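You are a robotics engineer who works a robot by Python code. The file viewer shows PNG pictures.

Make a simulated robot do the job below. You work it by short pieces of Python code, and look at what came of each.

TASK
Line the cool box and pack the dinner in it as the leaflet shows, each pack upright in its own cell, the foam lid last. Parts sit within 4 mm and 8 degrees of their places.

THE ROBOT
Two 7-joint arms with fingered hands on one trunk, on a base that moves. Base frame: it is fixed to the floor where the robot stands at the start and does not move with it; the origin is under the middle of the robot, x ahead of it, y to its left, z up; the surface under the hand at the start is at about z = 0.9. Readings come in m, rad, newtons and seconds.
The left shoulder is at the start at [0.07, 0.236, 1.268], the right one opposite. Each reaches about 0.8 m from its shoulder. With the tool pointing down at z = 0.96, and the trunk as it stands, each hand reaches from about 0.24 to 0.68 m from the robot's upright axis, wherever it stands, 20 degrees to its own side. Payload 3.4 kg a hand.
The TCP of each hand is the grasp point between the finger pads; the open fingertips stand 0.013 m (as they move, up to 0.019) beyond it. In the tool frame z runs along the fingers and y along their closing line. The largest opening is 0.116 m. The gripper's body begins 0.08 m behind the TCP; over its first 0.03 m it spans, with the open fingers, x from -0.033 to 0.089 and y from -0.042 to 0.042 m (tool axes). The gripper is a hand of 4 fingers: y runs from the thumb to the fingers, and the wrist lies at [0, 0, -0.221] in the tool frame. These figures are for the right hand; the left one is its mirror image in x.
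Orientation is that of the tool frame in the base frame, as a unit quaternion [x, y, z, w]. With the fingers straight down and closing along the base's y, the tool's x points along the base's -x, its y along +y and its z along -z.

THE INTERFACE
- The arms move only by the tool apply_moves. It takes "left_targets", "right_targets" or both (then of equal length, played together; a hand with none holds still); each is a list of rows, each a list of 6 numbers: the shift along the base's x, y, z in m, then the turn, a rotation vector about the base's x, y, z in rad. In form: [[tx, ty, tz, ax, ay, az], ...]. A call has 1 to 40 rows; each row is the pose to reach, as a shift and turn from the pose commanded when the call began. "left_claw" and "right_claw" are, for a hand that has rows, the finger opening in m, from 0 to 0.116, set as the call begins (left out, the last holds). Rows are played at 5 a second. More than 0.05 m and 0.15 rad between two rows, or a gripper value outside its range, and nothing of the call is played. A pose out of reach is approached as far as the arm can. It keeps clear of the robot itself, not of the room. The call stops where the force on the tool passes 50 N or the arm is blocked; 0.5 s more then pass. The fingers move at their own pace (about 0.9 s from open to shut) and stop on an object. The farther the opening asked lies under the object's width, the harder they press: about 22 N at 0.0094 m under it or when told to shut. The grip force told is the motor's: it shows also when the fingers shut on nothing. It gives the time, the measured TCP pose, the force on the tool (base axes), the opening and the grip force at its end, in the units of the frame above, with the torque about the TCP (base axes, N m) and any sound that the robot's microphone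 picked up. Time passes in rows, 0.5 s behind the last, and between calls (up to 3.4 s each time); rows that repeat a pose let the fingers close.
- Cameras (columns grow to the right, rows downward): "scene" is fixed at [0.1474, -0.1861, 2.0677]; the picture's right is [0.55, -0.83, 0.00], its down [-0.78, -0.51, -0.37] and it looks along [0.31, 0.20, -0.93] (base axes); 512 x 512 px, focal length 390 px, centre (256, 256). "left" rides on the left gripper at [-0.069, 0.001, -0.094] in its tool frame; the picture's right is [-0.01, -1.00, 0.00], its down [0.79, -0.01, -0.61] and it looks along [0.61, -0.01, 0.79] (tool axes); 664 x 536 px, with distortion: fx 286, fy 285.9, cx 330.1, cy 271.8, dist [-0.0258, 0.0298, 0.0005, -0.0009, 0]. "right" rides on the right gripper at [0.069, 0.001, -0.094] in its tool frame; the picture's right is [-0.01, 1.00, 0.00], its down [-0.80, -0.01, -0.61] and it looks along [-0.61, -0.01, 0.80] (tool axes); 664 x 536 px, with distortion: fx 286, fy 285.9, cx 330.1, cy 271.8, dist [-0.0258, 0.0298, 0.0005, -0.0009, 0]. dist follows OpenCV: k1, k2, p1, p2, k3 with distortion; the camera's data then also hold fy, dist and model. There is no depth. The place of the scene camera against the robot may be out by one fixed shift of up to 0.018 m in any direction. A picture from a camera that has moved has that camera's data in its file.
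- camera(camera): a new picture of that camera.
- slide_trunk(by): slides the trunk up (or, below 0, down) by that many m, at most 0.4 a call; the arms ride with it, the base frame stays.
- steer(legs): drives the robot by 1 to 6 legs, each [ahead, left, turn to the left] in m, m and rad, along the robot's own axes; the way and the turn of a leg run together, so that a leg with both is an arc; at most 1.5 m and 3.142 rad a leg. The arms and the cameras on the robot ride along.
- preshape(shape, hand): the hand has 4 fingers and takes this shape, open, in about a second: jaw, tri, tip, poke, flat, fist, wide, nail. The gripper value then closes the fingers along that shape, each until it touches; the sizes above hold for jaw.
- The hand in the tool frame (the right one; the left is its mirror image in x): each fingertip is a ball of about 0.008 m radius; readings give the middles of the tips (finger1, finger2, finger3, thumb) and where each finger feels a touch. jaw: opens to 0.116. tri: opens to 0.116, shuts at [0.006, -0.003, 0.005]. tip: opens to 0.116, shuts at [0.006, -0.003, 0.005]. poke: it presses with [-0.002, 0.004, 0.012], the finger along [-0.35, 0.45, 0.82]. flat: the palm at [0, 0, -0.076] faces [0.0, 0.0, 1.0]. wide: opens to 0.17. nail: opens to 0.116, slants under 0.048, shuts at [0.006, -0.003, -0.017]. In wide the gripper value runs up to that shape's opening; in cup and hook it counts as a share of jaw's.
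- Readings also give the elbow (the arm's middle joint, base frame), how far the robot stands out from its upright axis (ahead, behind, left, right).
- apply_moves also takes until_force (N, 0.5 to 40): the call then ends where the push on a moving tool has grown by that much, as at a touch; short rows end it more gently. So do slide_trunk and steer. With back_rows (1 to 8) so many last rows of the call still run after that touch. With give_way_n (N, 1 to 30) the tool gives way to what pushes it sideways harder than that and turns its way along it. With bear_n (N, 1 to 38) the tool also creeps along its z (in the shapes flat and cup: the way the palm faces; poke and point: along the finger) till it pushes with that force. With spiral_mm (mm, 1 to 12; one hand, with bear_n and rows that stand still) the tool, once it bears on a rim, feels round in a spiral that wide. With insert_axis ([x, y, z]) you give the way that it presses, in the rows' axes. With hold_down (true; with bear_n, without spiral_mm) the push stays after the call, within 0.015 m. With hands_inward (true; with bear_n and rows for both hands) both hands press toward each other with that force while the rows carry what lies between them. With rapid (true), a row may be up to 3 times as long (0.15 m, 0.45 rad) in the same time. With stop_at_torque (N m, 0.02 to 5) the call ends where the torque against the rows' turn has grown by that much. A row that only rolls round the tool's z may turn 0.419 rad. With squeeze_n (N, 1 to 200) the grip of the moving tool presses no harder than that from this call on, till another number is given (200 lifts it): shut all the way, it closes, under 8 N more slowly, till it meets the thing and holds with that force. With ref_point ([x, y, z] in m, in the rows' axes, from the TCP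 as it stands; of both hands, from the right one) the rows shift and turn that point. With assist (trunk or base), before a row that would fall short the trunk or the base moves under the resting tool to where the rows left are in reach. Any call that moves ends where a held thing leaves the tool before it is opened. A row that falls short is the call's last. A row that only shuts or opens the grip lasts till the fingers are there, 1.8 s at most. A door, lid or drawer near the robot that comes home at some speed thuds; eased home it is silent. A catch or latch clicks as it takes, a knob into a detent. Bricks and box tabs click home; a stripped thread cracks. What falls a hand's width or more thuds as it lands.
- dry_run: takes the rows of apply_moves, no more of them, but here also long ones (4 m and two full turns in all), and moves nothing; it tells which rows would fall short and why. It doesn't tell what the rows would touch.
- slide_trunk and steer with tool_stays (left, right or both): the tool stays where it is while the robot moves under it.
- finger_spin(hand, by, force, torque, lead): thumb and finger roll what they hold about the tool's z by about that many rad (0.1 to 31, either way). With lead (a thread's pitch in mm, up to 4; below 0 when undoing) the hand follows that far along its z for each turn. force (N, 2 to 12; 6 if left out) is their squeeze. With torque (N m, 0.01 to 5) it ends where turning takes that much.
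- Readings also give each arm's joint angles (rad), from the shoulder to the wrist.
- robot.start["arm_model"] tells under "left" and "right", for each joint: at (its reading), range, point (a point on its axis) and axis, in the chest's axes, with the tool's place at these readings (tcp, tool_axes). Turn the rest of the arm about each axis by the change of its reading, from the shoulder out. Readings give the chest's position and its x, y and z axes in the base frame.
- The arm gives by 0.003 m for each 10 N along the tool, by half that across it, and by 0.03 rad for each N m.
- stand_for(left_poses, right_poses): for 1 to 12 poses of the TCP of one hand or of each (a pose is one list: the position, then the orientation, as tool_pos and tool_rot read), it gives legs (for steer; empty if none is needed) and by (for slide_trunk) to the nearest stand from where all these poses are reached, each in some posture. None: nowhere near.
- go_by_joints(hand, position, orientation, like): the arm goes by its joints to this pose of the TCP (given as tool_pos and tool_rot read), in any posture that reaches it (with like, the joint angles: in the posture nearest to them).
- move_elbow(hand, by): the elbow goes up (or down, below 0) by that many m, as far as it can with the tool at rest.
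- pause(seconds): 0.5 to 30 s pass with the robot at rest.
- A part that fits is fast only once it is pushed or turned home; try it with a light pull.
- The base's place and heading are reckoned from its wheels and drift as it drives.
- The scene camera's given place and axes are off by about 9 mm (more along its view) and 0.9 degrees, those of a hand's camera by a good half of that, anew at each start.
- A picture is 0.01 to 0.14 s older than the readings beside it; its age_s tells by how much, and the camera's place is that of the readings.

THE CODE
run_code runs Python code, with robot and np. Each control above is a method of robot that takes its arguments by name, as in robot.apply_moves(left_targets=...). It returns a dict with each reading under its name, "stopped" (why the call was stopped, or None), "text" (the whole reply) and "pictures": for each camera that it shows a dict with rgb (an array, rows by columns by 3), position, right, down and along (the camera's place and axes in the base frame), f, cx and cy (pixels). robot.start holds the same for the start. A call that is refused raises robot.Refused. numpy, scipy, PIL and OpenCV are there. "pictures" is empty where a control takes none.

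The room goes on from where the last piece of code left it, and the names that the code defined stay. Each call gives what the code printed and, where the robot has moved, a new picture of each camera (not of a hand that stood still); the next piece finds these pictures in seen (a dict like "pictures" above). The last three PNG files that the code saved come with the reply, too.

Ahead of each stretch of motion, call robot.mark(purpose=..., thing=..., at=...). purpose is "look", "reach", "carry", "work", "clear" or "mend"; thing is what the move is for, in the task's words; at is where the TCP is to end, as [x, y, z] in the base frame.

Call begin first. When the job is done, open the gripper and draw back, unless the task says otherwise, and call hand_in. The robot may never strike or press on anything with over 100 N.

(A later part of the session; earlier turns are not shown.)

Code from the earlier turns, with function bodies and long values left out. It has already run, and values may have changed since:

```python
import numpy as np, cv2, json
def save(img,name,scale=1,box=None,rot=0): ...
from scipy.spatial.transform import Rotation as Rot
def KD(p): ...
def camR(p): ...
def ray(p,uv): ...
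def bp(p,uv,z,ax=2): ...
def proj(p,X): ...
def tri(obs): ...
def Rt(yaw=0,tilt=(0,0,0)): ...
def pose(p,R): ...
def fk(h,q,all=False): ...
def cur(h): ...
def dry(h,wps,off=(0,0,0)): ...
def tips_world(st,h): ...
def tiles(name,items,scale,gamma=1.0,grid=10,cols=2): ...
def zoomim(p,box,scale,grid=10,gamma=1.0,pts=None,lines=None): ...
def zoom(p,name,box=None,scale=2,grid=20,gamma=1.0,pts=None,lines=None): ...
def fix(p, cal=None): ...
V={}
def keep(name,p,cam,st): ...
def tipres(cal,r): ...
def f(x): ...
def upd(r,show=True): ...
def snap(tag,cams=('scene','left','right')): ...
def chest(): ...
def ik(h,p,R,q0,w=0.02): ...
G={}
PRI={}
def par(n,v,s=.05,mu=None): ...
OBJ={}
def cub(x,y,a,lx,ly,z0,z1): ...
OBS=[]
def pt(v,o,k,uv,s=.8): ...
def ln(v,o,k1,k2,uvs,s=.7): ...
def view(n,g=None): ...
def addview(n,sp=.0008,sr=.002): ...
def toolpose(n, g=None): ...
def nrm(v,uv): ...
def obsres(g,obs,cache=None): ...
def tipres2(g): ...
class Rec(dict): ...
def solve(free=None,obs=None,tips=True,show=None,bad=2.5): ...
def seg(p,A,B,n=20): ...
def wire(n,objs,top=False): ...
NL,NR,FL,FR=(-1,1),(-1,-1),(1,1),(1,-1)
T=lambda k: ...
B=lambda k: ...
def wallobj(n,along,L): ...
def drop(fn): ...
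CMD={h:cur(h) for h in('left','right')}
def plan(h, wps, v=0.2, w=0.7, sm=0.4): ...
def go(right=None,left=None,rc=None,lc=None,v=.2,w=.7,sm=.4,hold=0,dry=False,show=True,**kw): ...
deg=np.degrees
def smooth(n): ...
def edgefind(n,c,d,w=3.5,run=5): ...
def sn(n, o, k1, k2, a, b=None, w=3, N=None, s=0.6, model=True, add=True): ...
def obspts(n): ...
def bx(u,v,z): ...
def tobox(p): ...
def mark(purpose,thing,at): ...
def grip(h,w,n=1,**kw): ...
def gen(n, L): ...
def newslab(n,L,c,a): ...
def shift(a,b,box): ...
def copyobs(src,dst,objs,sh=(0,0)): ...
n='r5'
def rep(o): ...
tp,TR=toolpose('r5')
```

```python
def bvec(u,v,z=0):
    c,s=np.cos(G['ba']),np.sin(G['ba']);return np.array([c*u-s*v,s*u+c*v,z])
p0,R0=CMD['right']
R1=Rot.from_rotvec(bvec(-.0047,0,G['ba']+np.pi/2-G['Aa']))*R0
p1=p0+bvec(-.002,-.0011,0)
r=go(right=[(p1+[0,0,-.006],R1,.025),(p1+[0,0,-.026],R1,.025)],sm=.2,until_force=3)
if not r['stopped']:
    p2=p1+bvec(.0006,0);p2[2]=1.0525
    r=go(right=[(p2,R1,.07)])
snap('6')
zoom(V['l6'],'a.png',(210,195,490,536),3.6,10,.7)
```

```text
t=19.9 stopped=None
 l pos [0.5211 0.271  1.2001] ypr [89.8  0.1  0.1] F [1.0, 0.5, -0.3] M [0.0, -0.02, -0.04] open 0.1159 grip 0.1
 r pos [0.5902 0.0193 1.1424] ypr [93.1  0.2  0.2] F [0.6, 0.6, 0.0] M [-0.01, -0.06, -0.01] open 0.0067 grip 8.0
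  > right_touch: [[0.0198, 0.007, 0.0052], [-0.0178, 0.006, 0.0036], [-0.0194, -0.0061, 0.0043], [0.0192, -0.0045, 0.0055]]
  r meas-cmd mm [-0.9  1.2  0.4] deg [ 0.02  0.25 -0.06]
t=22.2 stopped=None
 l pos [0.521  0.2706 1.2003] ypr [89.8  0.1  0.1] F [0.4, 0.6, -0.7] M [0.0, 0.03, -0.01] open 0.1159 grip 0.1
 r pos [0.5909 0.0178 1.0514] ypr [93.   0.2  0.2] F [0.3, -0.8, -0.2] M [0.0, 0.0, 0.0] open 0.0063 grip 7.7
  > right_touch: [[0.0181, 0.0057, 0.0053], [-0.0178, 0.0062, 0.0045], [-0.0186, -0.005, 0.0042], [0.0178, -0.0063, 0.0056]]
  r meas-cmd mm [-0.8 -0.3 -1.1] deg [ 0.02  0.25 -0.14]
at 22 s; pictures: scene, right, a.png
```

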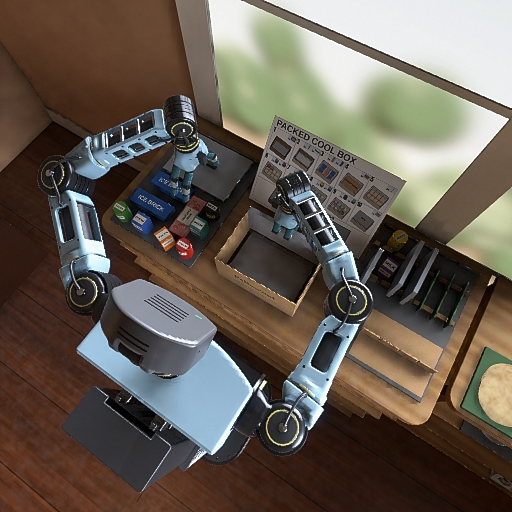

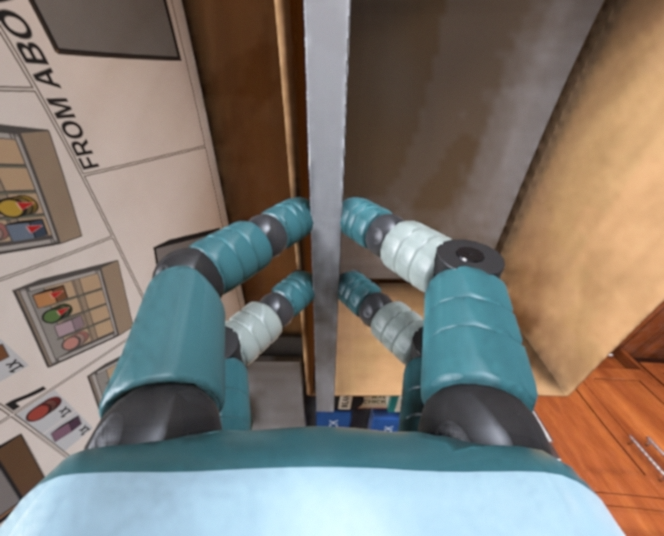

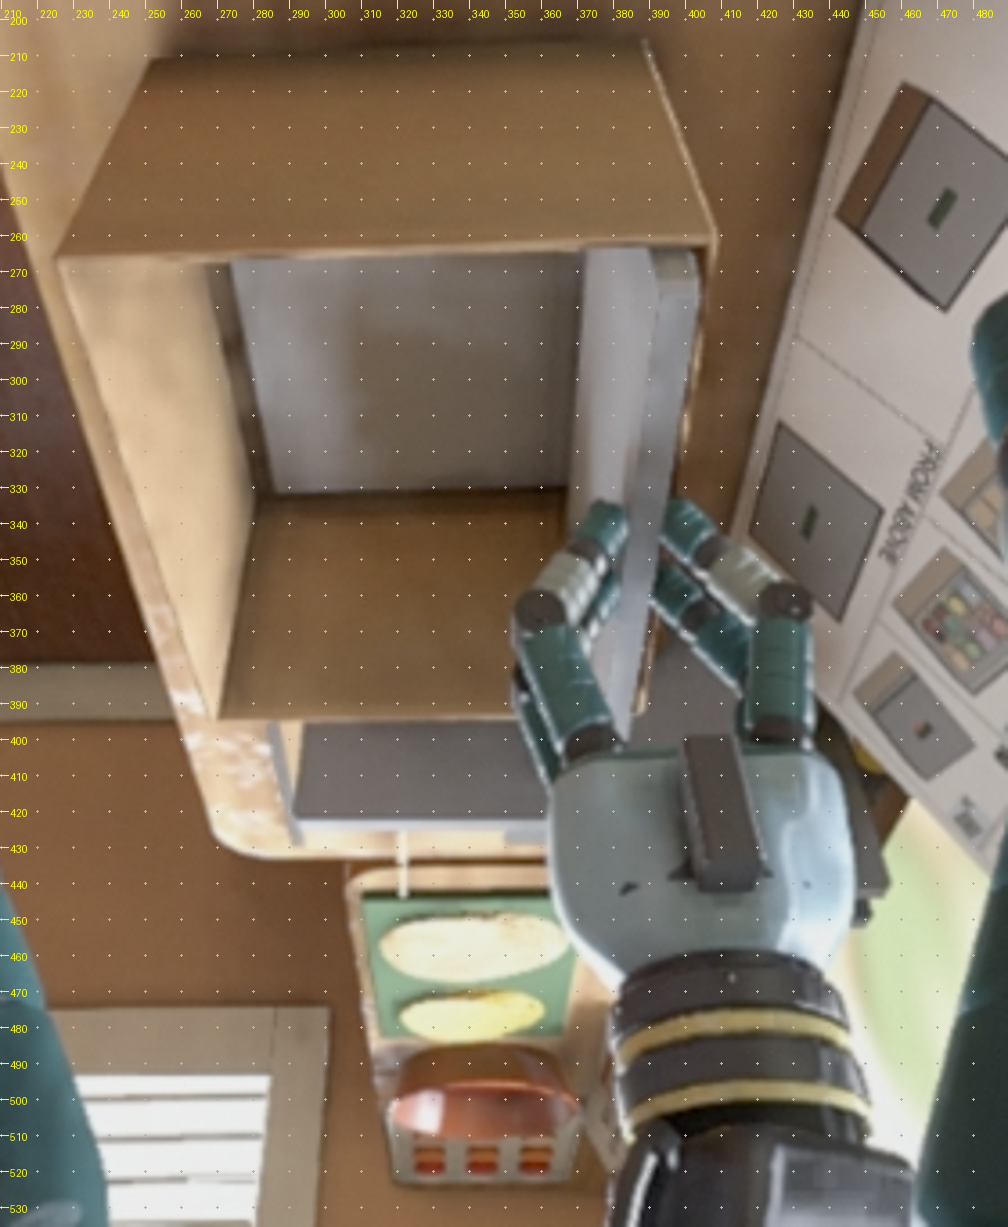

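```python
EP=''
def newbox(e,s=.004):
    global EP
    for k,sg in(('bx',s),('by',s),('ba',s*6)): par(k+e,G[k+EP],sg)
    OBJ['box'+e]=lambda g:cub(g['bx'+e],g['by'+e],g['ba'+e],g['bw'],g['bl'],g['zt'],g['bz'])
    OBJ['inn'+e]=lambda g:cub(g['bx'+e],g['by'+e],g['ba'+e],g['bw']-2*g['ct'],g['bl']-2*g['ct'],g['zt']+g['ct'],g['bz'])
    OBJ['flo'+e]=lambda g:cub(g['bx'+e],g['by'+e],g['ba'+e],g['fw'],g['fl'],g['zt']+g['ct'],g['fz'])
    EP=e
def BA(): return G['ba'+EP]
def bvec(u,v,z=0):
    c,s=np.cos(BA()),np.sin(BA());return np.array([c*u-s*v,s*u+c*v,z])
def bx(u,v,z): return bvec(u,v,z)+[G['bx'+EP],G['by'+EP],0]
def tobox(p):
    c,s=np.cos(BA()),np.sin(BA());d=np.array(p,float)-[G['bx'+EP],G['by'+EP],0];return np.array([c*d[0]+s*d[1],-s*d[0]+c*d[1],d[2]])
def samepose(n,ref):
    # the camera has not moved between the two pictures: take the fitted pose of ref
    for k in('position','right','down','along'): V[n][k]=np.array(V[ref][k])
    for i in range(6): par(f'{n}_{i}',G[f'{ref}_{i}'],.0002 if i<3 else .0005)
print(shift('l5','l6',(170,20,470,180)),shift('l5','l6',(255,425,350,500)),shift('l5','l6',(215,200,330,300)),shift('l5','l6',(250,310,340,398)))
samepose('l6','l5');newbox('6')
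newslab('B','wl',CMD['right'][0],np.pi/2+G['ba']);
tiles('a.png',[(V['l6'],(215,200,285,285)),(V['l6'],(355,200,425,285)),(V['l6'],(245,315,315,400)),(V['l6'],(345,320,415,405))],7.5,gamma=.8,grid=5)
zoom(V['r6'],'b.png',(240,0,664,440),2.8,10,.6,lines=wire('r6',['box6','flo6','Bt']))
```

```text
(array([-0.0126,  0.1725], dtype=float32), 0.9678935360903186) (array([0.0089, 0.014 ], dtype=float32), 0.9970754365032805) (array([0.6352, 0.1041], dtype=float32), 0.8442655209224187) (array([ 1.3373, -0.0809], dtype=float32), 0.8420953945659087)
at 22 s; pictures: a.png, b.png
```

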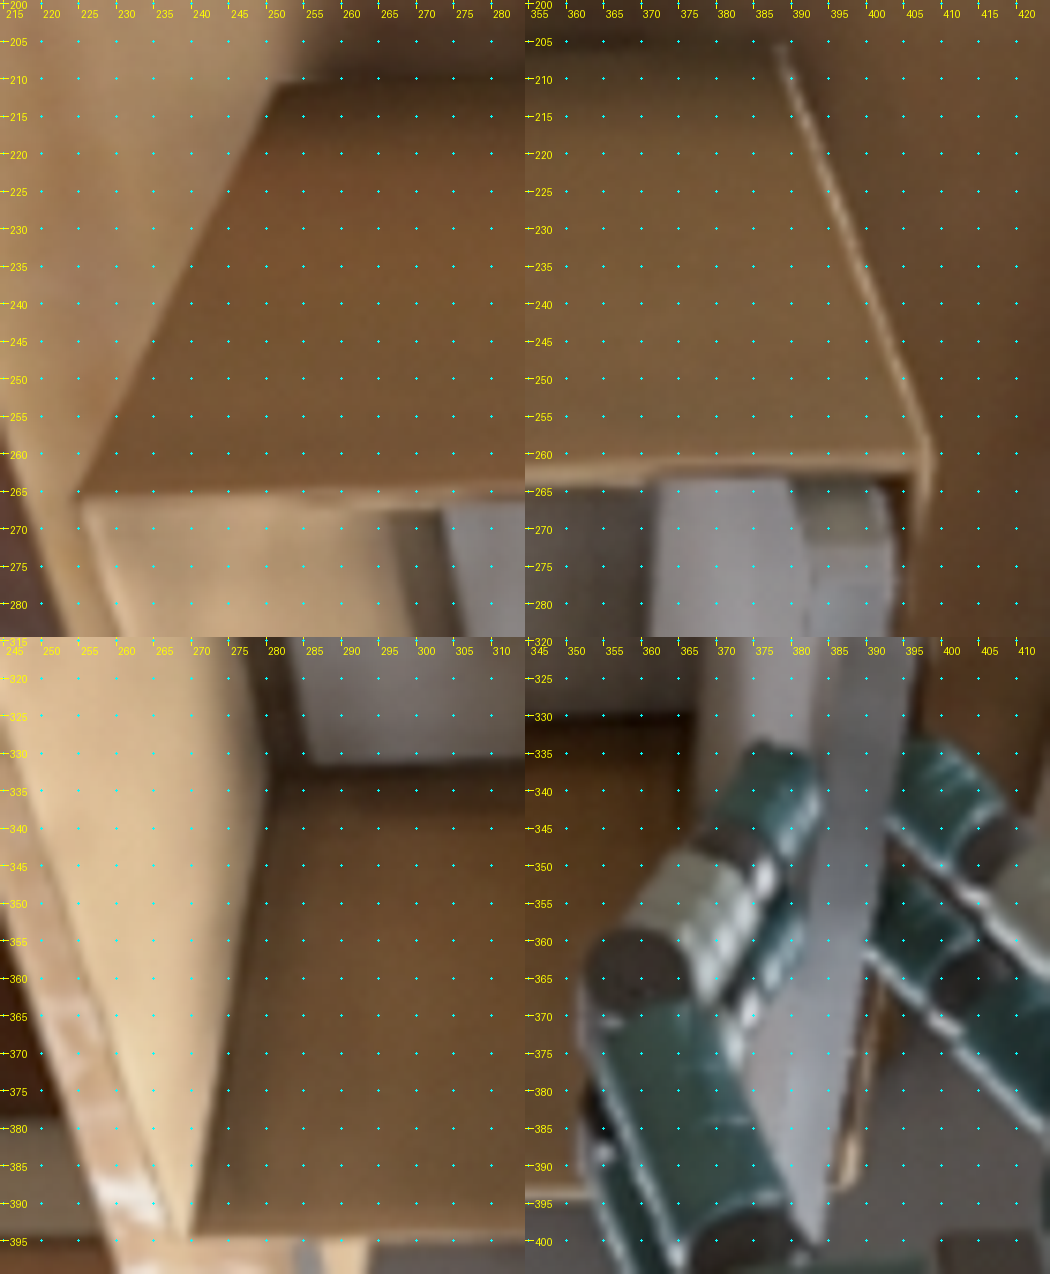

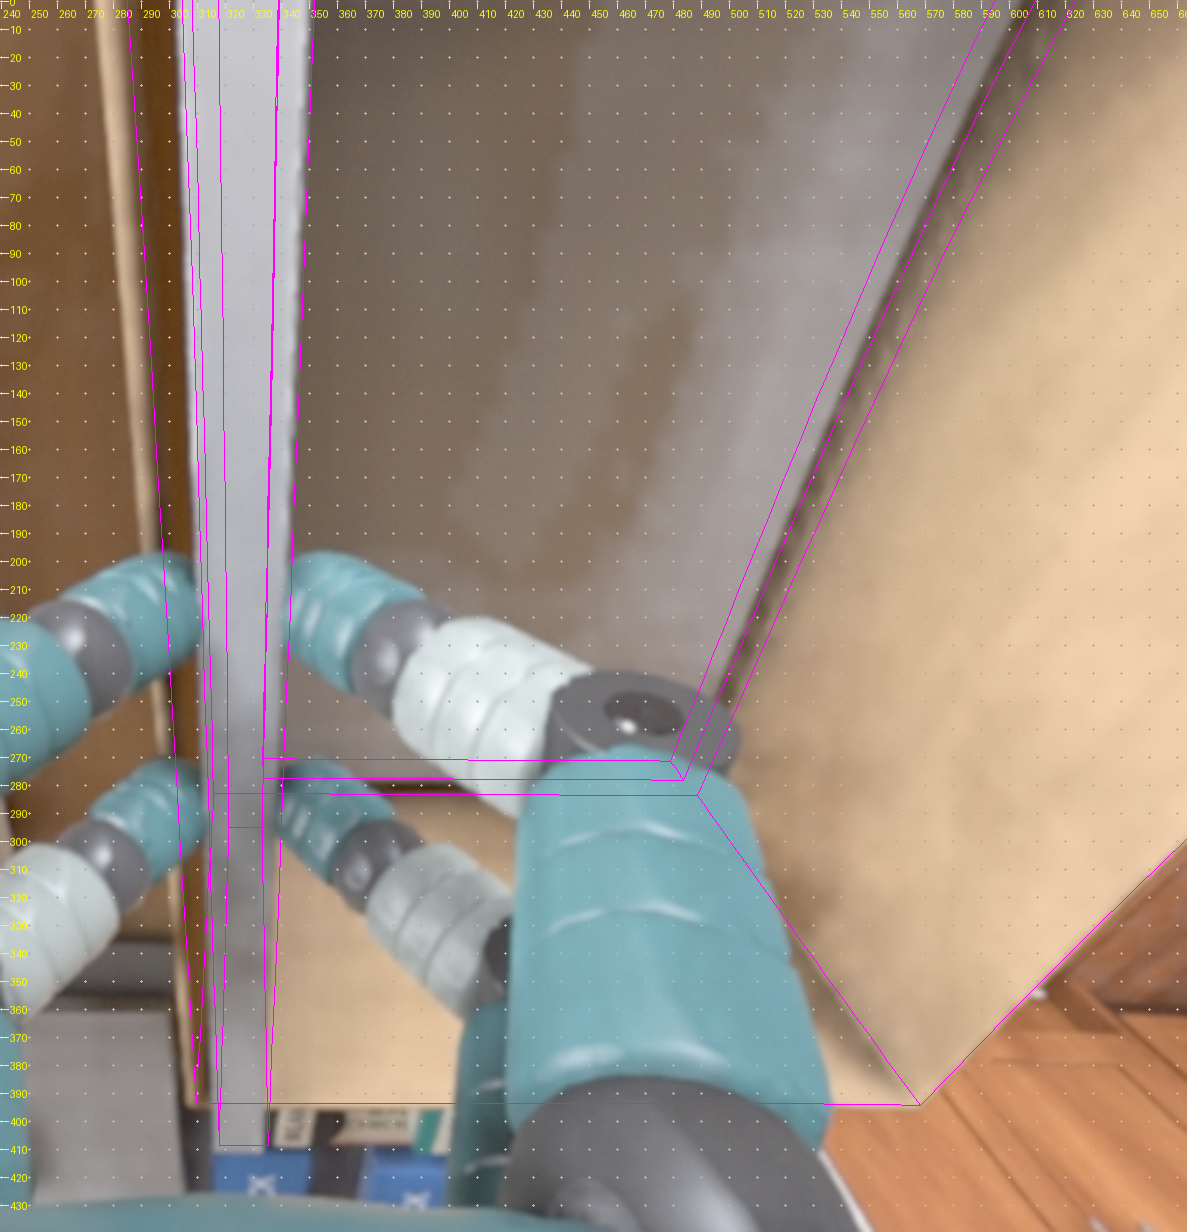

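```python
n='l6';o='box6'
for k,uv in [(B(NL),(251.3,211)),(B(FL),(389,205.7)),(T(NL),(224.5,265.7)),(T(FL),(409,260.5)),(T(NR),(268,394.5)),(T(FR),(388.5,393.2))]: pt(n,o,k,uv)
pt(n,'flo6',T(NR),(286,331.7));ln(n,'flo6',T(NR),T(NL),[(273.5,268)]);ln(n,'flo6',T(NR),T(FR),[(360,329.8)])
pt(n,'Bc',(1,1,1),(392,272));pt(n,'Bc',(1,-1,1),(403.3,272));ln(n,'Bt',(1,-1,1),(-1,-1,1),[(403,284),(396,322),(389,365),(383.7,398)]);ln(n,'Bt',(1,1,1),(-1,1,1),[(391.7,284),(385,325)]);ln(n,'Bt',(1,1,0),(-1,1,0),[(372.3,266),(371,284),(367.3,328)])
n='r6'
sn(n,'Bt',(1,-1,1),(-1,-1,1),(303,8),(308.5,180),model=False,w=2);sn(n,'Bt',(1,1,1),(-1,1,1),(350,8),(343.5,180),model=False,w=2)
sn(n,'Bt',(1,-1,1),(-1,-1,1),(315.5,403),model=False,w=2);sn(n,'Bt',(1,1,1),(-1,1,1),(333.7,403),model=False,w=2);sn(n,'Bt',(1,1,1),(1,-1,1),(325,411),model=False,w=2)
sn(n,o,T(FL),T(FR),(273.5,8),(289,185),model=False,w=3);sn(n,'inn6',T(FL),T(FR),(285,8),(296.5,185),model=False,w=3);sn(n,o,T(FL),T(FR),(303,360),(305,388),model=False,w=2.5)
sn(n,o,T(NL),T(NR),(575,388),(655,308));sn(n,o,T(NL),T(FL),(345,395),(395,395));sn(n,o,T(NL),T(FL),(540,395),(560,395));sn(n,'flo6',T(NL),T(NR),(600,8),(502,230),w=5);sn(n,'flo6',T(NL),T(FL),(385,279),(405,279))
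n='s6'
solve(show=lambda n:n[0] in 'Bbfc' and '_' not in n or n.startswith('right'))
rep('B');tp,TR=toolpose('r6');print(tp,CMD['right'][0],(Rot.from_matrix(TR)*Rt().inv()).as_euler('ZYX',degrees=True))
```

```text
r6 Bt (1, -1, 1) (-1, -1, 1) [-2.1, -2.3, -2.0]
   r6 Bt (1, 1, 1) (-1, 1, 1) [-1.8, -1.9, -1.9]
   r6 Bt (1, -1, 1) (-1, -1, 1) [-2.1]
   r6 Bt (1, 1, 1) (-1, 1, 1) [-1.6]
   r6 Bt (1, 1, 1) (1, -1, 1) [-2.7]
   r6 box6 (1, 1, 1) (1, -1, 1) [-11.6, -9.8, -7.9]
   r6 inn6 (1, 1, 1) (1, -1, 1) [-13.6, -11.3]
   r6 box6 (1, 1, 1) (1, -1, 1) [-4.4, -3.5]
   r6 box6 (-1, 1, 1) (-1, -1, 1) [0.2, 0.8, 0.3]
   r6 box6 (-1, 1, 1) (1, 1, 1) [-1.1, -1.4]
   r6 box6 (-1, 1, 1) (1, 1, 1) [-0.7, -1.2]
   r6 flo6 (-1, 1, 1) (-1, -1, 1) [-4.4, -3.1, -1.8]
   r6 flo6 (-1, 1, 1) (1, 1, 1) [-0.8, -1.7]
rms 0.75 n 135
  bad ('l1', 'flo', (-1, -1, 1), (1, -1, 1)) [-1.9]
  bad ('r3', 's1', (-1, -1, 1), (1, -1, 1)) [2.  1.6]
right0=0.0006(0.3) right1=0.0034(0.3) right2=-0.0073(0.4) right3=0.0036(1.6) right4=0.0056(1.6) right5=-0.0027(1.2) bx=0.5054(0.5) by=0.0162(0.5) ba=0.0394(1.6) bw=0.1991(0.4) bl=0.2676(0.5) bz=1.0360(0.6) fw=0.1600(0.7) fl=0.2288(1.5) fz=0.9169(1.0) ct=0.0027(0.2) ch=0.0042(0.2) bx6=0.5079(0.5) by6=0.0163(0.7) ba6=0.0459(2.1) Bx=0.5921(0.5) By=0.0190(0.8) Bz=1.0523(0.9) Ba=1.6072(2.1) Bp=-0.0045(6.7) Br=0.0215(6.3)
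   (1, 1, 0) [ 76.8 129.6 933.9]
   (1, -1, 0) [ 89.  129.5 933.7]
   (-1, 1, 0) [  74.4 -130.6  932.8]
   (-1, -1, 0) [  86.5 -130.7  932.5]
   (1, 1, 1) [  79.4  129.1 1053. ]
   (1, -1, 1) [  91.6  128.9 1052.8]
   (-1, 1, 1) [  76.9 -131.2 1051.8]
   (-1, -1, 1) [  89.1 -131.3 1051.6]
  inner half [ 96.8 131. ] floor half [ 80.  114.4] rim 1.036
[0.592  0.0193 1.051 ] [0.5917 0.0181 1.0525] [92.9807  0.2506 -0.1069]
at 22 s; pictures: none, as the robot has not moved
```

```python
p0,R0=CMD['right']
R1=Rot.from_rotvec(bvec(0,-.025,BA()+np.pi/2-G['Ba']))*R0
p1=p0+bvec(.0045,.0003,0)
r=go(right=[(p1,R1,.02)],sm=.2)
snap('7')
print(shift('l6','l7',(215,200,330,300)),shift('l6','l7',(250,310,340,398)))
tiles('a.png',[(V['l6'],(355,250,425,345)),(V['l7'],(355,250,425,345))],8,gamma=.7,grid=5)
```

```text
t=23.2 stopped=None
 l pos [0.521  0.2705 1.2003] ypr [89.8  0.1  0.1] F [0.3, 0.0, -0.1] M [0.0, 0.0, 0.01] open 0.1159 grip 0.1
 r pos [0.5964 0.0185 1.0518] ypr [93.7  0.1 -1. ] F [0.5, 0.1, -0.9] M [0.0, 0.01, -0.02] open 0.0063 grip 7.5
  > right_touch: [[0.019, 0.0056, 0.0051], [-0.0181, 0.0064, 0.0055], [-0.0184, -0.0063, 0.0042], [0.019, -0.0067, 0.005]]
  r meas-cmd mm [ 0.2 -0.1 -0.7] deg [0.15 0.39 0.05]
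(array([ 0.0259, -0.0179], dtype=float32), 0.9286599980274702) (array([0.0186, 0.0914], dtype=float32), 0.9709247813691987)
at 23 s; pictures: scene, right, a.png
```

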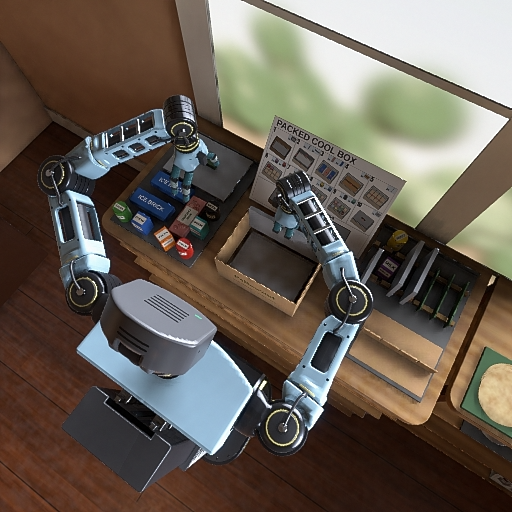

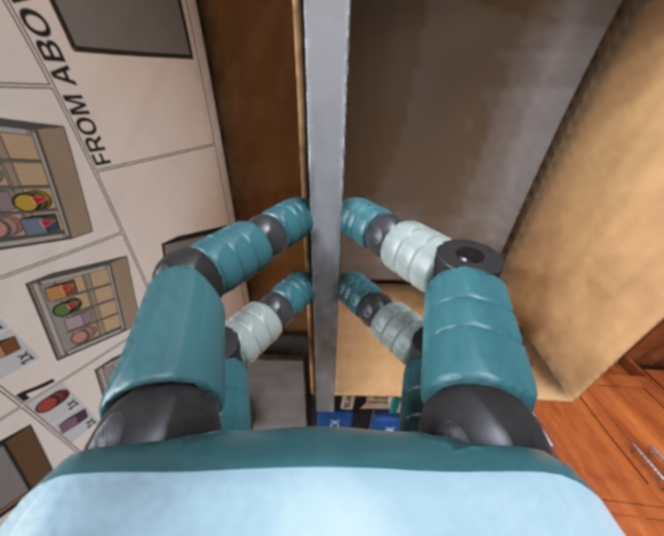

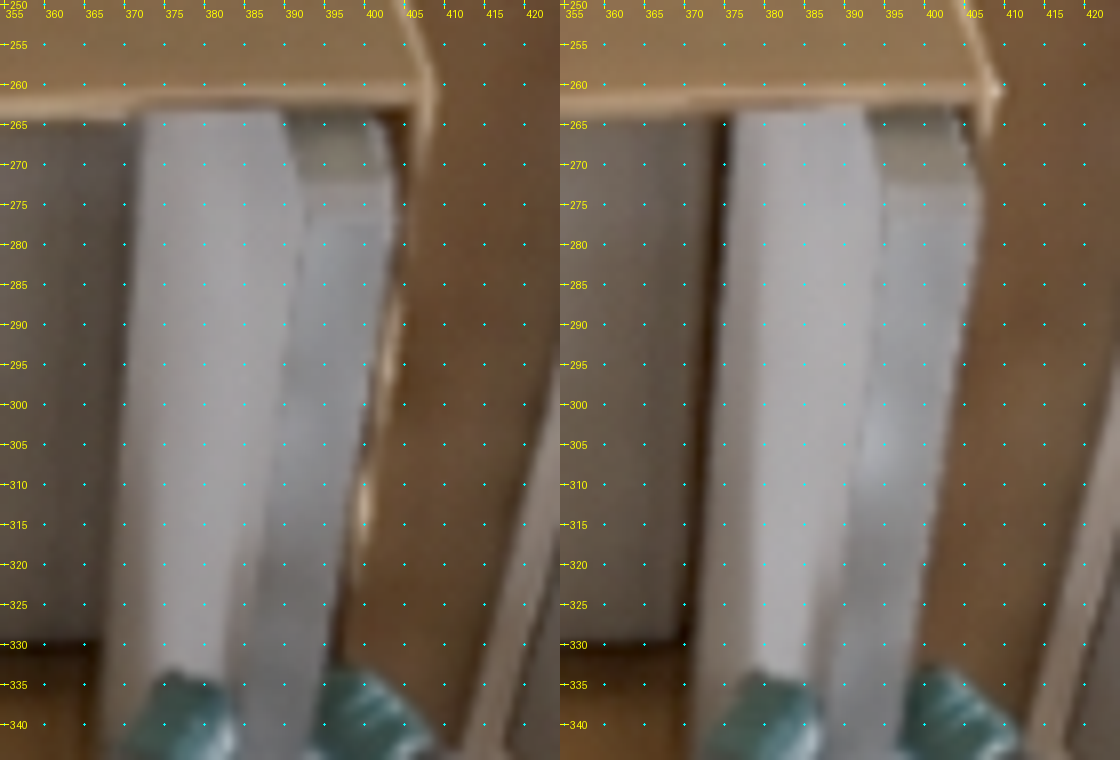

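```python
p0,R0=CMD['right']
mark('clear','long foam wall',p0+[0,0,.05])
grip('right',.028)
pg=np.array([G['w1x'],G['w1y'],G['wz']-.001]);Rg=Rt(deg(G['w1a']))
mark('reach','second long foam wall',pg)
go(right=[(p0+[0,0,.045],R0,.15),(pg+[0,0,.075],Rg),(pg+[0,0,.06],Rg,.08)])
snap('8')
print(shift('l7','l8',(215,200,330,300)),shift('l7','l8',(250,310,340,398)))
zoom(V['l8'],'a.png',(210,195,450,450),4.2,10,.7)
zoom(V['r8'],'b.png',None,2,20,.7,lines=wire('r8',['box6','w1t','s1','s2']))
```

```text
t=24.3 stopped=None
 l pos [0.5209 0.2706 1.2003] ypr [89.8  0.1  0.1] F [0.3, 0.8, -0.7] M [0.0, -0.04, -0.01] open 0.1159 grip 0.1
 r pos [0.5963 0.0187 1.0519] ypr [93.6  0.2 -1.1] F [-0.5, -0.4, -0.2] M [0.01, 0.0, 0.01] open 0.0270 grip 0.0
  > left_mean force: [0.08, 0.15, -0.37]
  > right_mean force: [0.09, 0.05, 0.13]
t=28.7 stopped=None
 l pos [0.5216 0.2708 1.1983] ypr [89.8  0.1  0.1] F [-0.4, 0.2, -0.1] M [0.01, 0.01, 0.01] open 0.1159 grip 0.1
 r pos [ 0.572  -0.2448  1.086 ] ypr [1.4 0.1 0. ] F [-0.7, -0.2, -0.3] M [-0.01, -0.01, -0.01] open 0.0274 grip 0.2
  r meas-cmd mm [ 0.5 -1.1 -0.5] deg [-0.    0.11 -0.04]
(array([-0.1227, -0.5439], dtype=float32), 0.8929570996140902) (array([-0.0493, -0.2065], dtype=float32), 0.9536989838263457)
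at 29 s; pictures: scene, right, a.png, b.png
```

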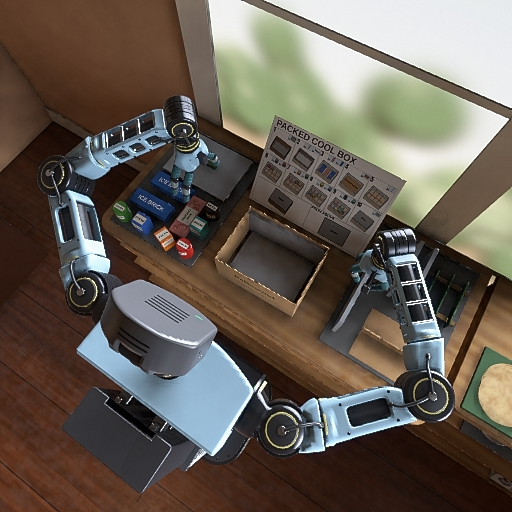

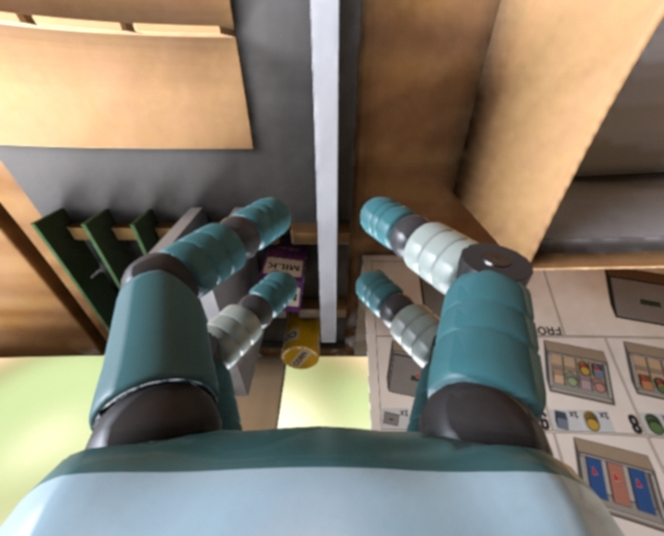

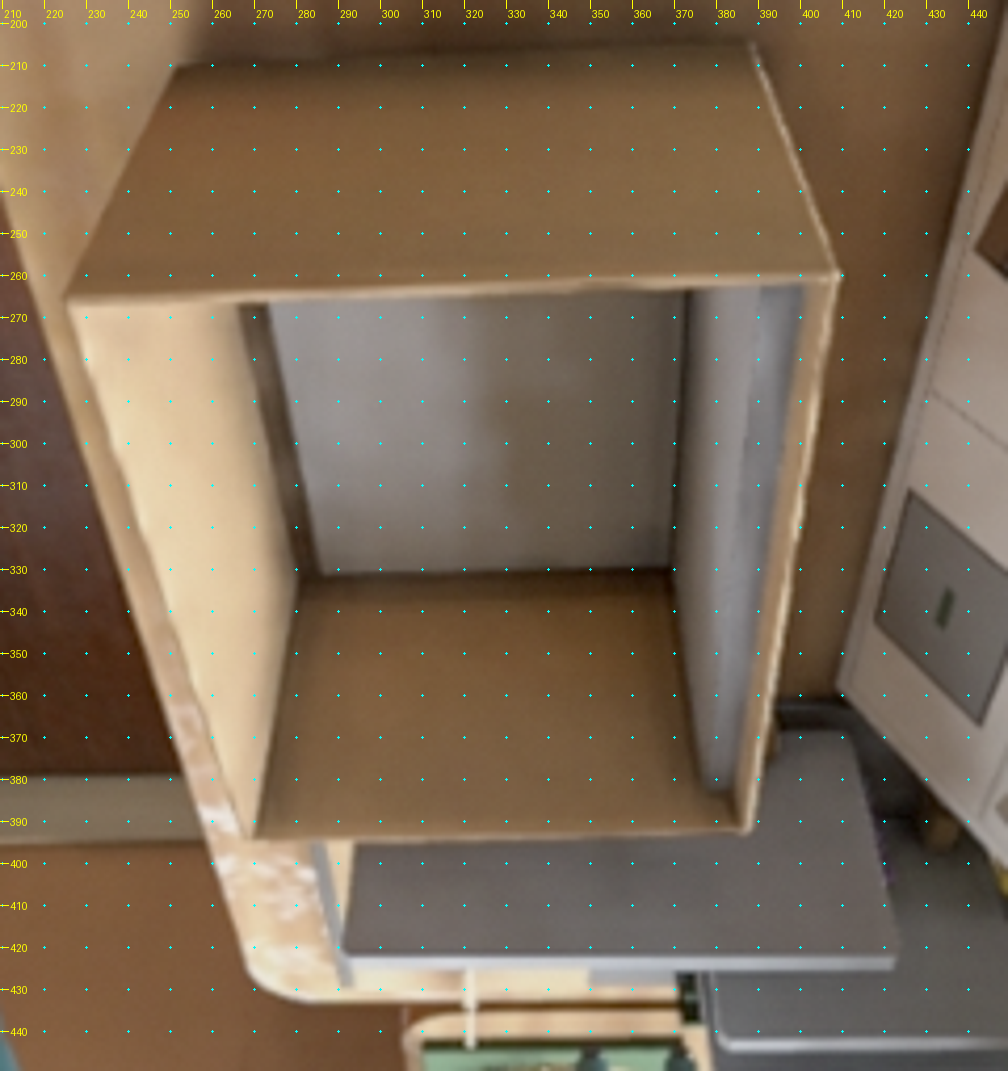

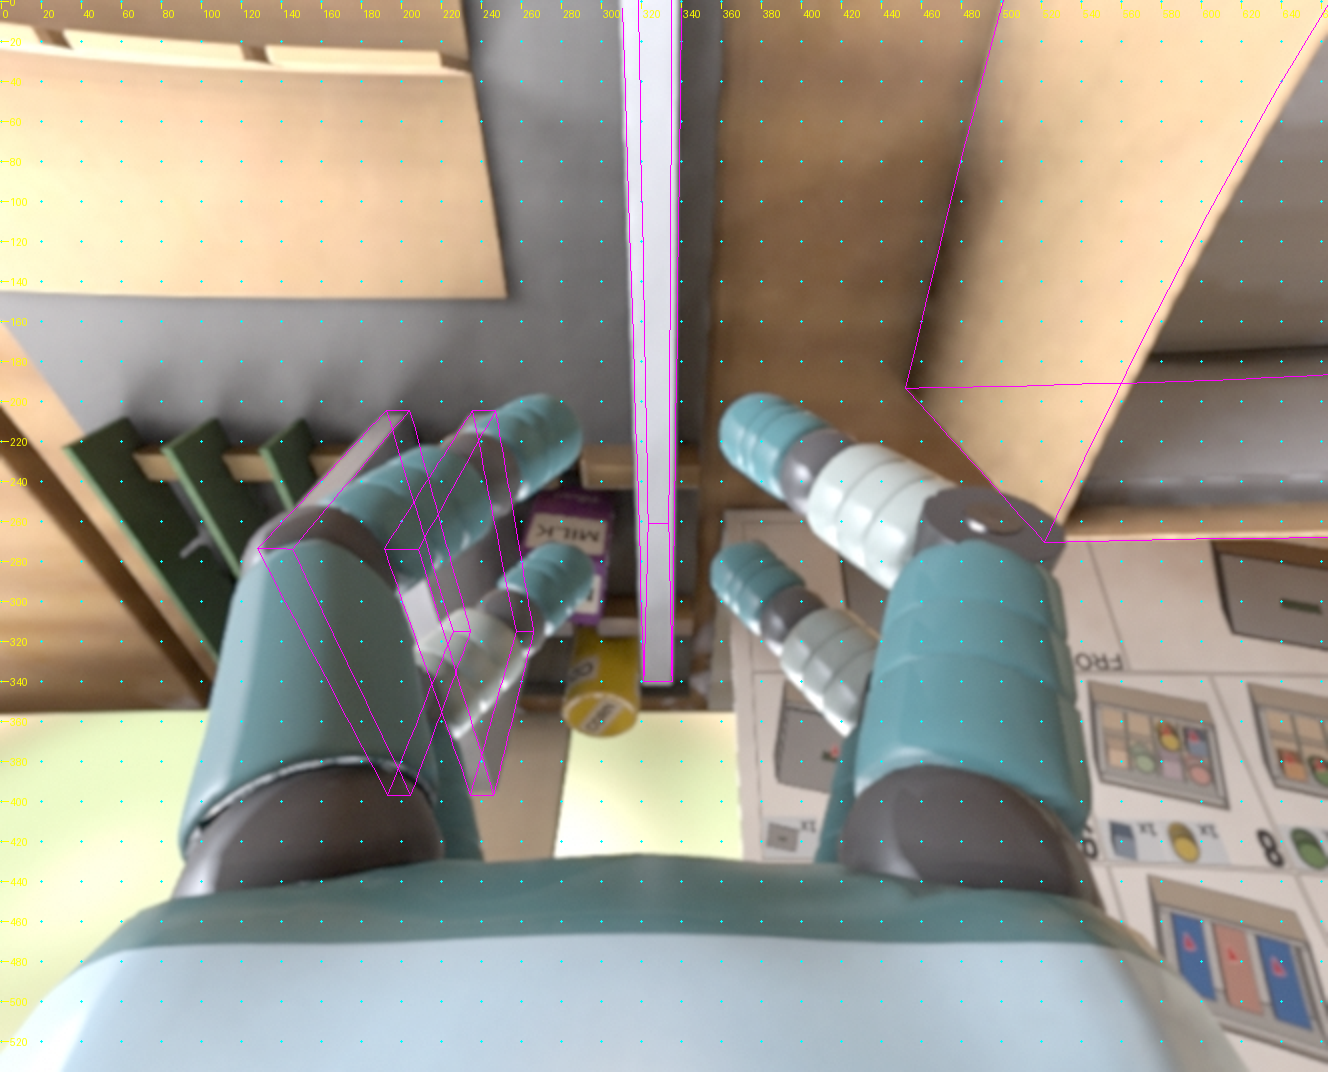

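```python
OBJ['P']=lambda g:(lambda k:np.array(k))
def anchor(n,ref,regs):
    # tie a view to an earlier one by still patches: (box, height of the patch)
    addview(n);p=view(ref)
    for b,z in regs:
        try: s,cc=shift(ref,n,b)
        except Exception as e: print('  ecc fail',b);continue
        c=np.array([(b[0]+b[2])/2,(b[1]+b[3])/2]);print('  anchor',b,np.round(s,2),round(cc,2))
        if cc>.75: pt(n,'P',tuple(bp(p,c,z)),c+s,.3)
LREG=[((180,90,260,150),.97),((340,85,400,145),.97),((270,0,360,75),.94),((440,215,478,285),.96),((305,440,370,500),.92),((228,470,305,530),.8)]
def lbox(n,e,skip=()):
    p=view(n);o='box'+e;f=OBJ[o](G)
    E=[(B(NL),T(NL),.15,.85),(B(FL),T(FL),.15,.85),(B(NL),B(FL),.1,.5),(T(NL),T(NR),.1,.9),(T(FL),T(FR),.1,.9),(T(NR),T(FR),.1,.9)]
    for i,(a,b,t0,t1) in enumerate(E):
        if i not in skip: sn(n,o,a,b,proj(p,f(a)+t0*(f(b)-f(a))),proj(p,f(a)+t1*(f(b)-f(a))),w=2.5,N=3,s=.8)
samepose('l8','l6');
for i in range(6): PRI[f'l8_{i}']=(G[f'l8_{i}'],.0006 if i<3 else .0015)
anchor('l8','l6',LREG);newbox('8',.002)
tiles('a.png',[(V['l8'],(215,200,285,285)),(V['l8'],(355,200,425,285)),(V['l8'],(245,315,315,400)),(V['l8'],(345,320,415,405))],7.5,gamma=.8,grid=5)
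zoom(V['r8'],'b.png',(500,130,664,290),7,10,.6)
```

```text
anchor (180, 90, 260, 150) [-0.05 -1.01] 0.98
  anchor (340, 85, 400, 145) [ 0.13 -1.09] 0.97
  anchor (270, 0, 360, 75) [ 0.08 -1.18] 0.97
  anchor (440, 215, 478, 285) [ 0.21 -0.54] 0.99
  anchor (305, 440, 370, 500) [-0.1   0.15] 0.69
  anchor (228, 470, 305, 530) [0.   0.31] 0.98
at 29 s; pictures: a.png, b.png
```

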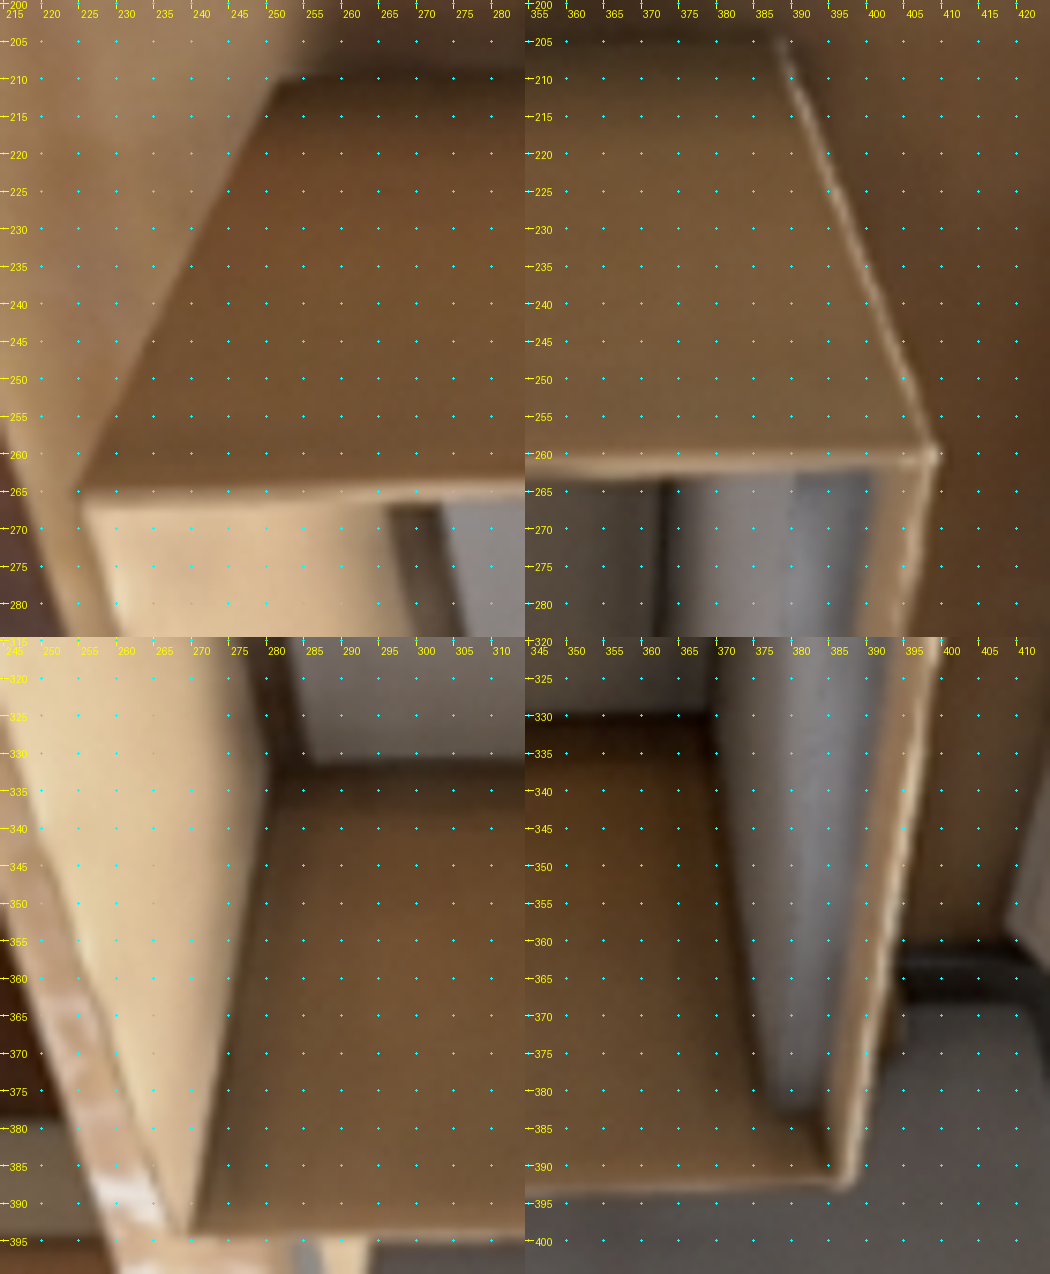

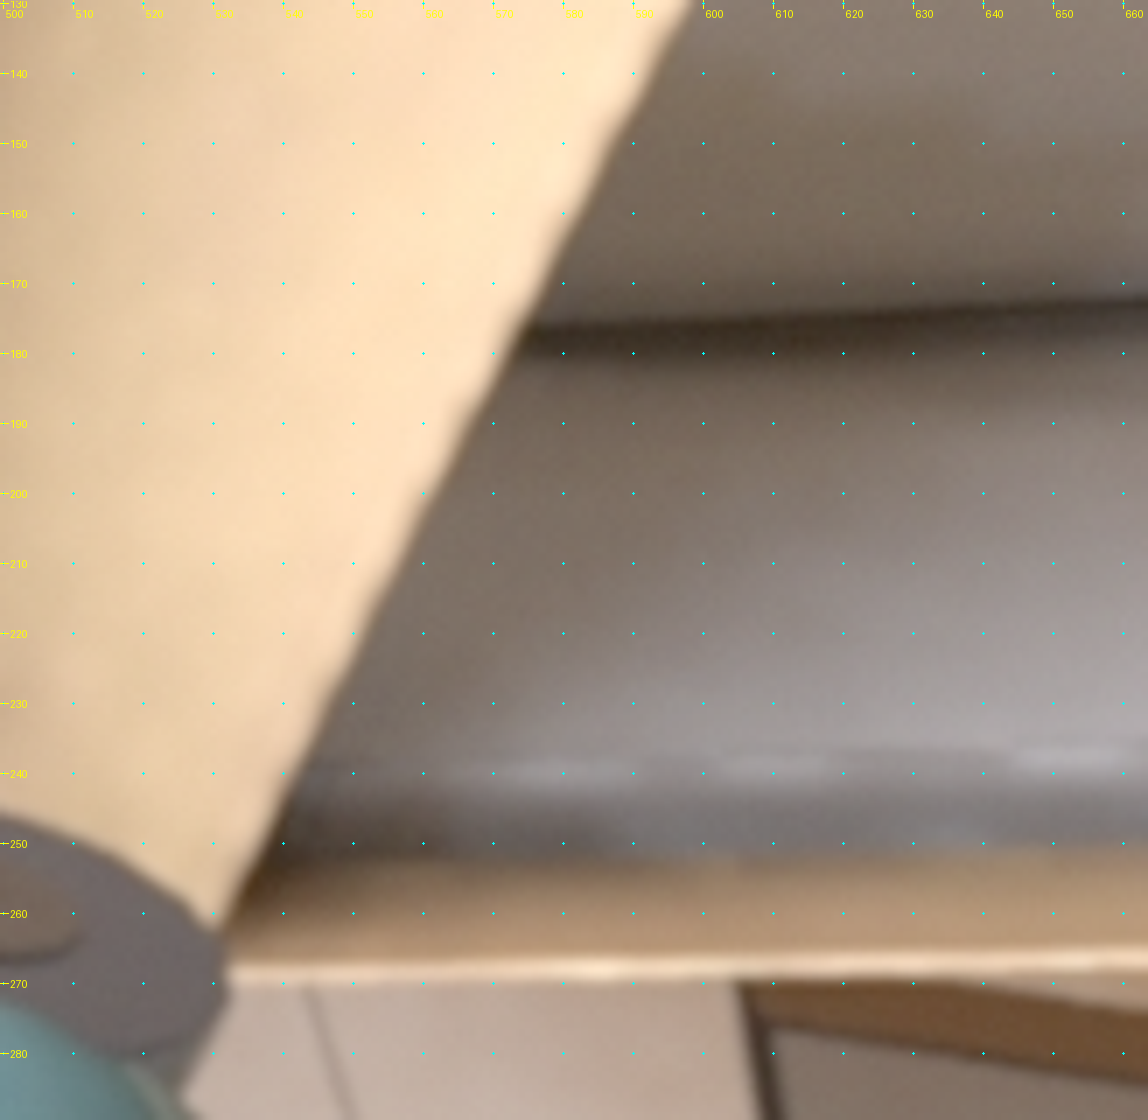

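```python
EP='6';n='l8';o='box6'
for k,uv in [(B(NL),(251.3,210.2)),(B(FL),(389,204.8)),(T(NL),(224.5,265)),(T(FL),(409.3,259.7)),(T(NR),(268,394.5)),(T(FR),(388.3,393))]: pt(n,o,k,uv)
pt(n,'flo6',T(NR),(286,331.5));ln(n,'flo6',T(NR),T(NL),[(273.3,268)]);ln(n,'flo6',T(FR),T(FL),[(372.7,266),(371.5,283)])
newslab('F','wl',bx(.0895,0,1.024),np.pi/2+BA())
ln(n,'Ft',(1,-1,1),(-1,-1,1),[(400.8,266),(399,284),(393.3,322),(388,360)]);ln(n,'Ft',(1,1,1),(-1,1,1),[(390.3,265)]);ln(n,'Ft',(-1,1,1),(-1,-1,1),[(381,382.5)]);ln(n,'Fc',(-1,1,0),(-1,1,1),[(370.5,340),(376.3,378)],1)
sn(n,'w1',T(NL),T(FL),(300,422),(415,422));sn(n,'w1',T(NR),T(FR),(300,425),(340,425),w=1.5);sn(n,'w1',B(NL),T(NL),(293.5,400),(291.5,415));sn(n,'w1',B(FL),T(FL),(413,376),(419,400))
n='r8'
ln(n,'Ft',(1,-1,1),(-1,-1,1),[(560,253.5),(660,250.5)]);ln(n,'Ft',(1,1,1),(-1,1,1),[(560,238.3),(660,235.7)],1.2);ln(n,'flo6',T(FR),T(FL),[(580,175.8),(660,172.3)]);ln(n,'box6',T(FR),T(FL),[(540,270),(660,268.6)]);ln(n,'inn6',T(FR),T(FL),[(540,267.3),(660,265.2)])
sn(n,'inn6',T(FR),T(NR),(532,260),(655,25),w=3)
sn(n,'w1',T(NR),T(FR),(310,8),(320,320),w=2.5);sn(n,'w1',T(NL),T(FL),(339,8),(336,320),w=2.5);sn(n,'w1t',T(FL),T(FR),(328,342),model=False,w=2)
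solve(show=lambda n:n[0] in 'Fbfcw' and '_' not in n)
rep('F')
pg=np.array([G['w1x'],G['w1y'],G['wz']-.001]);Rg=Rt(deg(G['w1a']));tp,TR=toolpose('r8');print(tp,CMD['right'][0])
```

```text
l8 w1 (-1, 1, 1) (1, 1, 1) [-0.3, 0.1, 0.4]
   l8 w1 (-1, -1, 1) (1, -1, 1) [-0.3, -0.1]
   l8 w1 (-1, 1, 0) (-1, 1, 1) [-0.8, -0.7]
   l8 w1 (1, 1, 0) (1, 1, 1) [-0.6, -0.6]
   r8 inn6 (1, -1, 1) (-1, -1, 1) [0.3, 0.4, 0.1]
   r8 w1 (-1, -1, 1) (1, -1, 1) [1.0, 1.2, 1.0]
   r8 w1 (-1, 1, 1) (1, 1, 1) [1.5, 0.7, -0.2]
   r8 w1t (1, 1, 1) (1, -1, 1) [-1.8]
rms 0.71 n 153
  bad ('l1', 'flo', (-1, -1, 1), (1, -1, 1)) [-1.9]
  bad ('r3', 's1', (-1, -1, 1), (1, -1, 1)) [2.  1.6]
bx=0.5058(0.4) by=0.0162(0.4) ba=0.0394(1.5) bw=0.1992(0.4) bl=0.2677(0.5) bz=1.0360(0.4) fw=0.1597(0.6) fl=0.2286(1.5) fz=0.9170(0.9) ct=0.0027(0.2) w1x=0.5722(0.4) w1y=-0.2438(0.5) w1a=0.0241(1.9) w2x=0.5915(0.5) w2y=-0.3940(0.7) w2a=0.0072(1.8) wl=0.2604(0.7) wt=0.0122(0.1) wz=1.0276(0.4) ch=0.0041(0.2) w2hx=0.5905(0.8) w2hy=-0.3943(0.7) w2ha=0.0021(2.7) bx6=0.5077(0.3) by6=0.0164(0.4) ba6=0.0460(1.6) Fx=0.5970(0.8) Fy=0.0202(2.5) Fz=1.0223(1.7) Fa=1.6176(5.5) Fp=0.0008(13.8) Fr=0.0092(18.4)
   (1, 1, 0) [ 82.1 129.9 903.3]
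   (1, -1, 0) [ 94.3 129.9 903.1]
   (-1, 1, 0) [  82.3 -130.6  903.5]
   (-1, -1, 0) [  94.5 -130.5  903.3]
   (1, 1, 1) [  83.2  130.  1022.3]
   (1, -1, 1) [  95.4  130.  1022.2]
   (-1, 1, 1) [  83.4 -130.5 1022.5]
   (-1, -1, 1) [  95.6 -130.5 1022.4]
  inner half [ 96.9 131.2] floor half [ 79.9 114.3] rim 1.036
[ 0.5733 -0.2438  1.0854] [ 0.5715 -0.2437  1.0865]
at 29 s; pictures: none, as the robot has not moved
```

```python
CMD['right']=(CMD['right'][0]+[.0012,.0001,-.0012],CMD['right'][1])
pg=np.array([G['w1x'],G['w1y'],G['wz']-.002]);Rg=Rt(deg(G['w1a']))
mark('reach','second long foam wall',pg)
go(right=[(pg,Rg,.08)])
r=grip('right',0.,squeeze_n=8)
if .004<r['right_opening']<.012:
    Rb=Rt(90+deg(BA())+.6);ph=bx(-.085,0,1.167)
    mark('carry','second long foam wall',bx(-.089,0,1.051))
    go(right=[(pg+[0,0,.15],Rg,.15),(ph+[0,0,.008],Rb,.2),(ph,Rb,.05)],w=.65)
    snap('9')
    newslab('C','wl',CMD['right'][0]+[0,0,.002],np.pi/2+BA())
    zoom(V['l9'],'a.png',(170,195,450,536),3.6,10,.7,lines=wire('l9',['Cc']))
```

```text
t=30.5 stopped=None
 l pos [0.5216 0.2708 1.1984] ypr [89.8  0.1  0.1] F [0.5, -0.1, -0.6] M [0.01, -0.04, 0.01] open 0.1159 grip 0.1
 r pos [ 0.5725 -0.2445  1.0255] ypr [1.4 0.1 0. ] F [0.3, 0.9, -0.9] M [0.01, 0.01, -0.01] open 0.0274 grip 0.2
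  r meas-cmd mm [ 0.3 -0.7 -0.1] deg [-0.    0.11 -0.01]
t=32.0 stopped=None
 l pos [0.5217 0.2707 1.1983] ypr [89.8  0.1  0.1] F [0.6, -0.8, 0.4] M [0.01, -0.01, -0.05] open 0.1159 grip 0.1
 r pos [ 0.5726 -0.2444  1.0252] ypr [ 1.5  0.1 -0.1] F [0.1, 0.2, -0.1] M [-0.02, 0.03, 0.01] open 0.0070 grip 7.8
  > left_mean force: [0.15, -0.06, 0.0]
  > right_mean force: [-0.08, -0.08, 0.41]
  > right_touch: [[0.0192, 0.0069, 0.0046], [-0.019, 0.0062, 0.0041], [-0.0185, -0.0068, 0.0038], [0.0179, -0.0051, 0.0035]]
t=37.6 stopped=None
 l pos [0.5214 0.2707 1.2006] ypr [89.8  0.1  0.1] F [-0.8, 0.5, -0.5] M [0.03, 0.01, 0.0] open 0.1159 grip 0.1
 r pos [0.4195 0.0124 1.1678] ypr [93.3  0.1  0.1] F [-0.1, 0.6, -0.4] M [0.04, -0.02, -0.01] open 0.0073 grip 7.7
  > right_touch: [[0.0192, 0.0072, 0.0037], [-0.0183, 0.0063, 0.0034], [-0.0189, -0.0061, 0.0042], [0.0177, -0.0045, 0.005]]
  r meas-cmd mm [-3.3 -0.1  0.8] deg [-0.08  0.08  0.09]
at 38 s; pictures: scene, right, a.png
```

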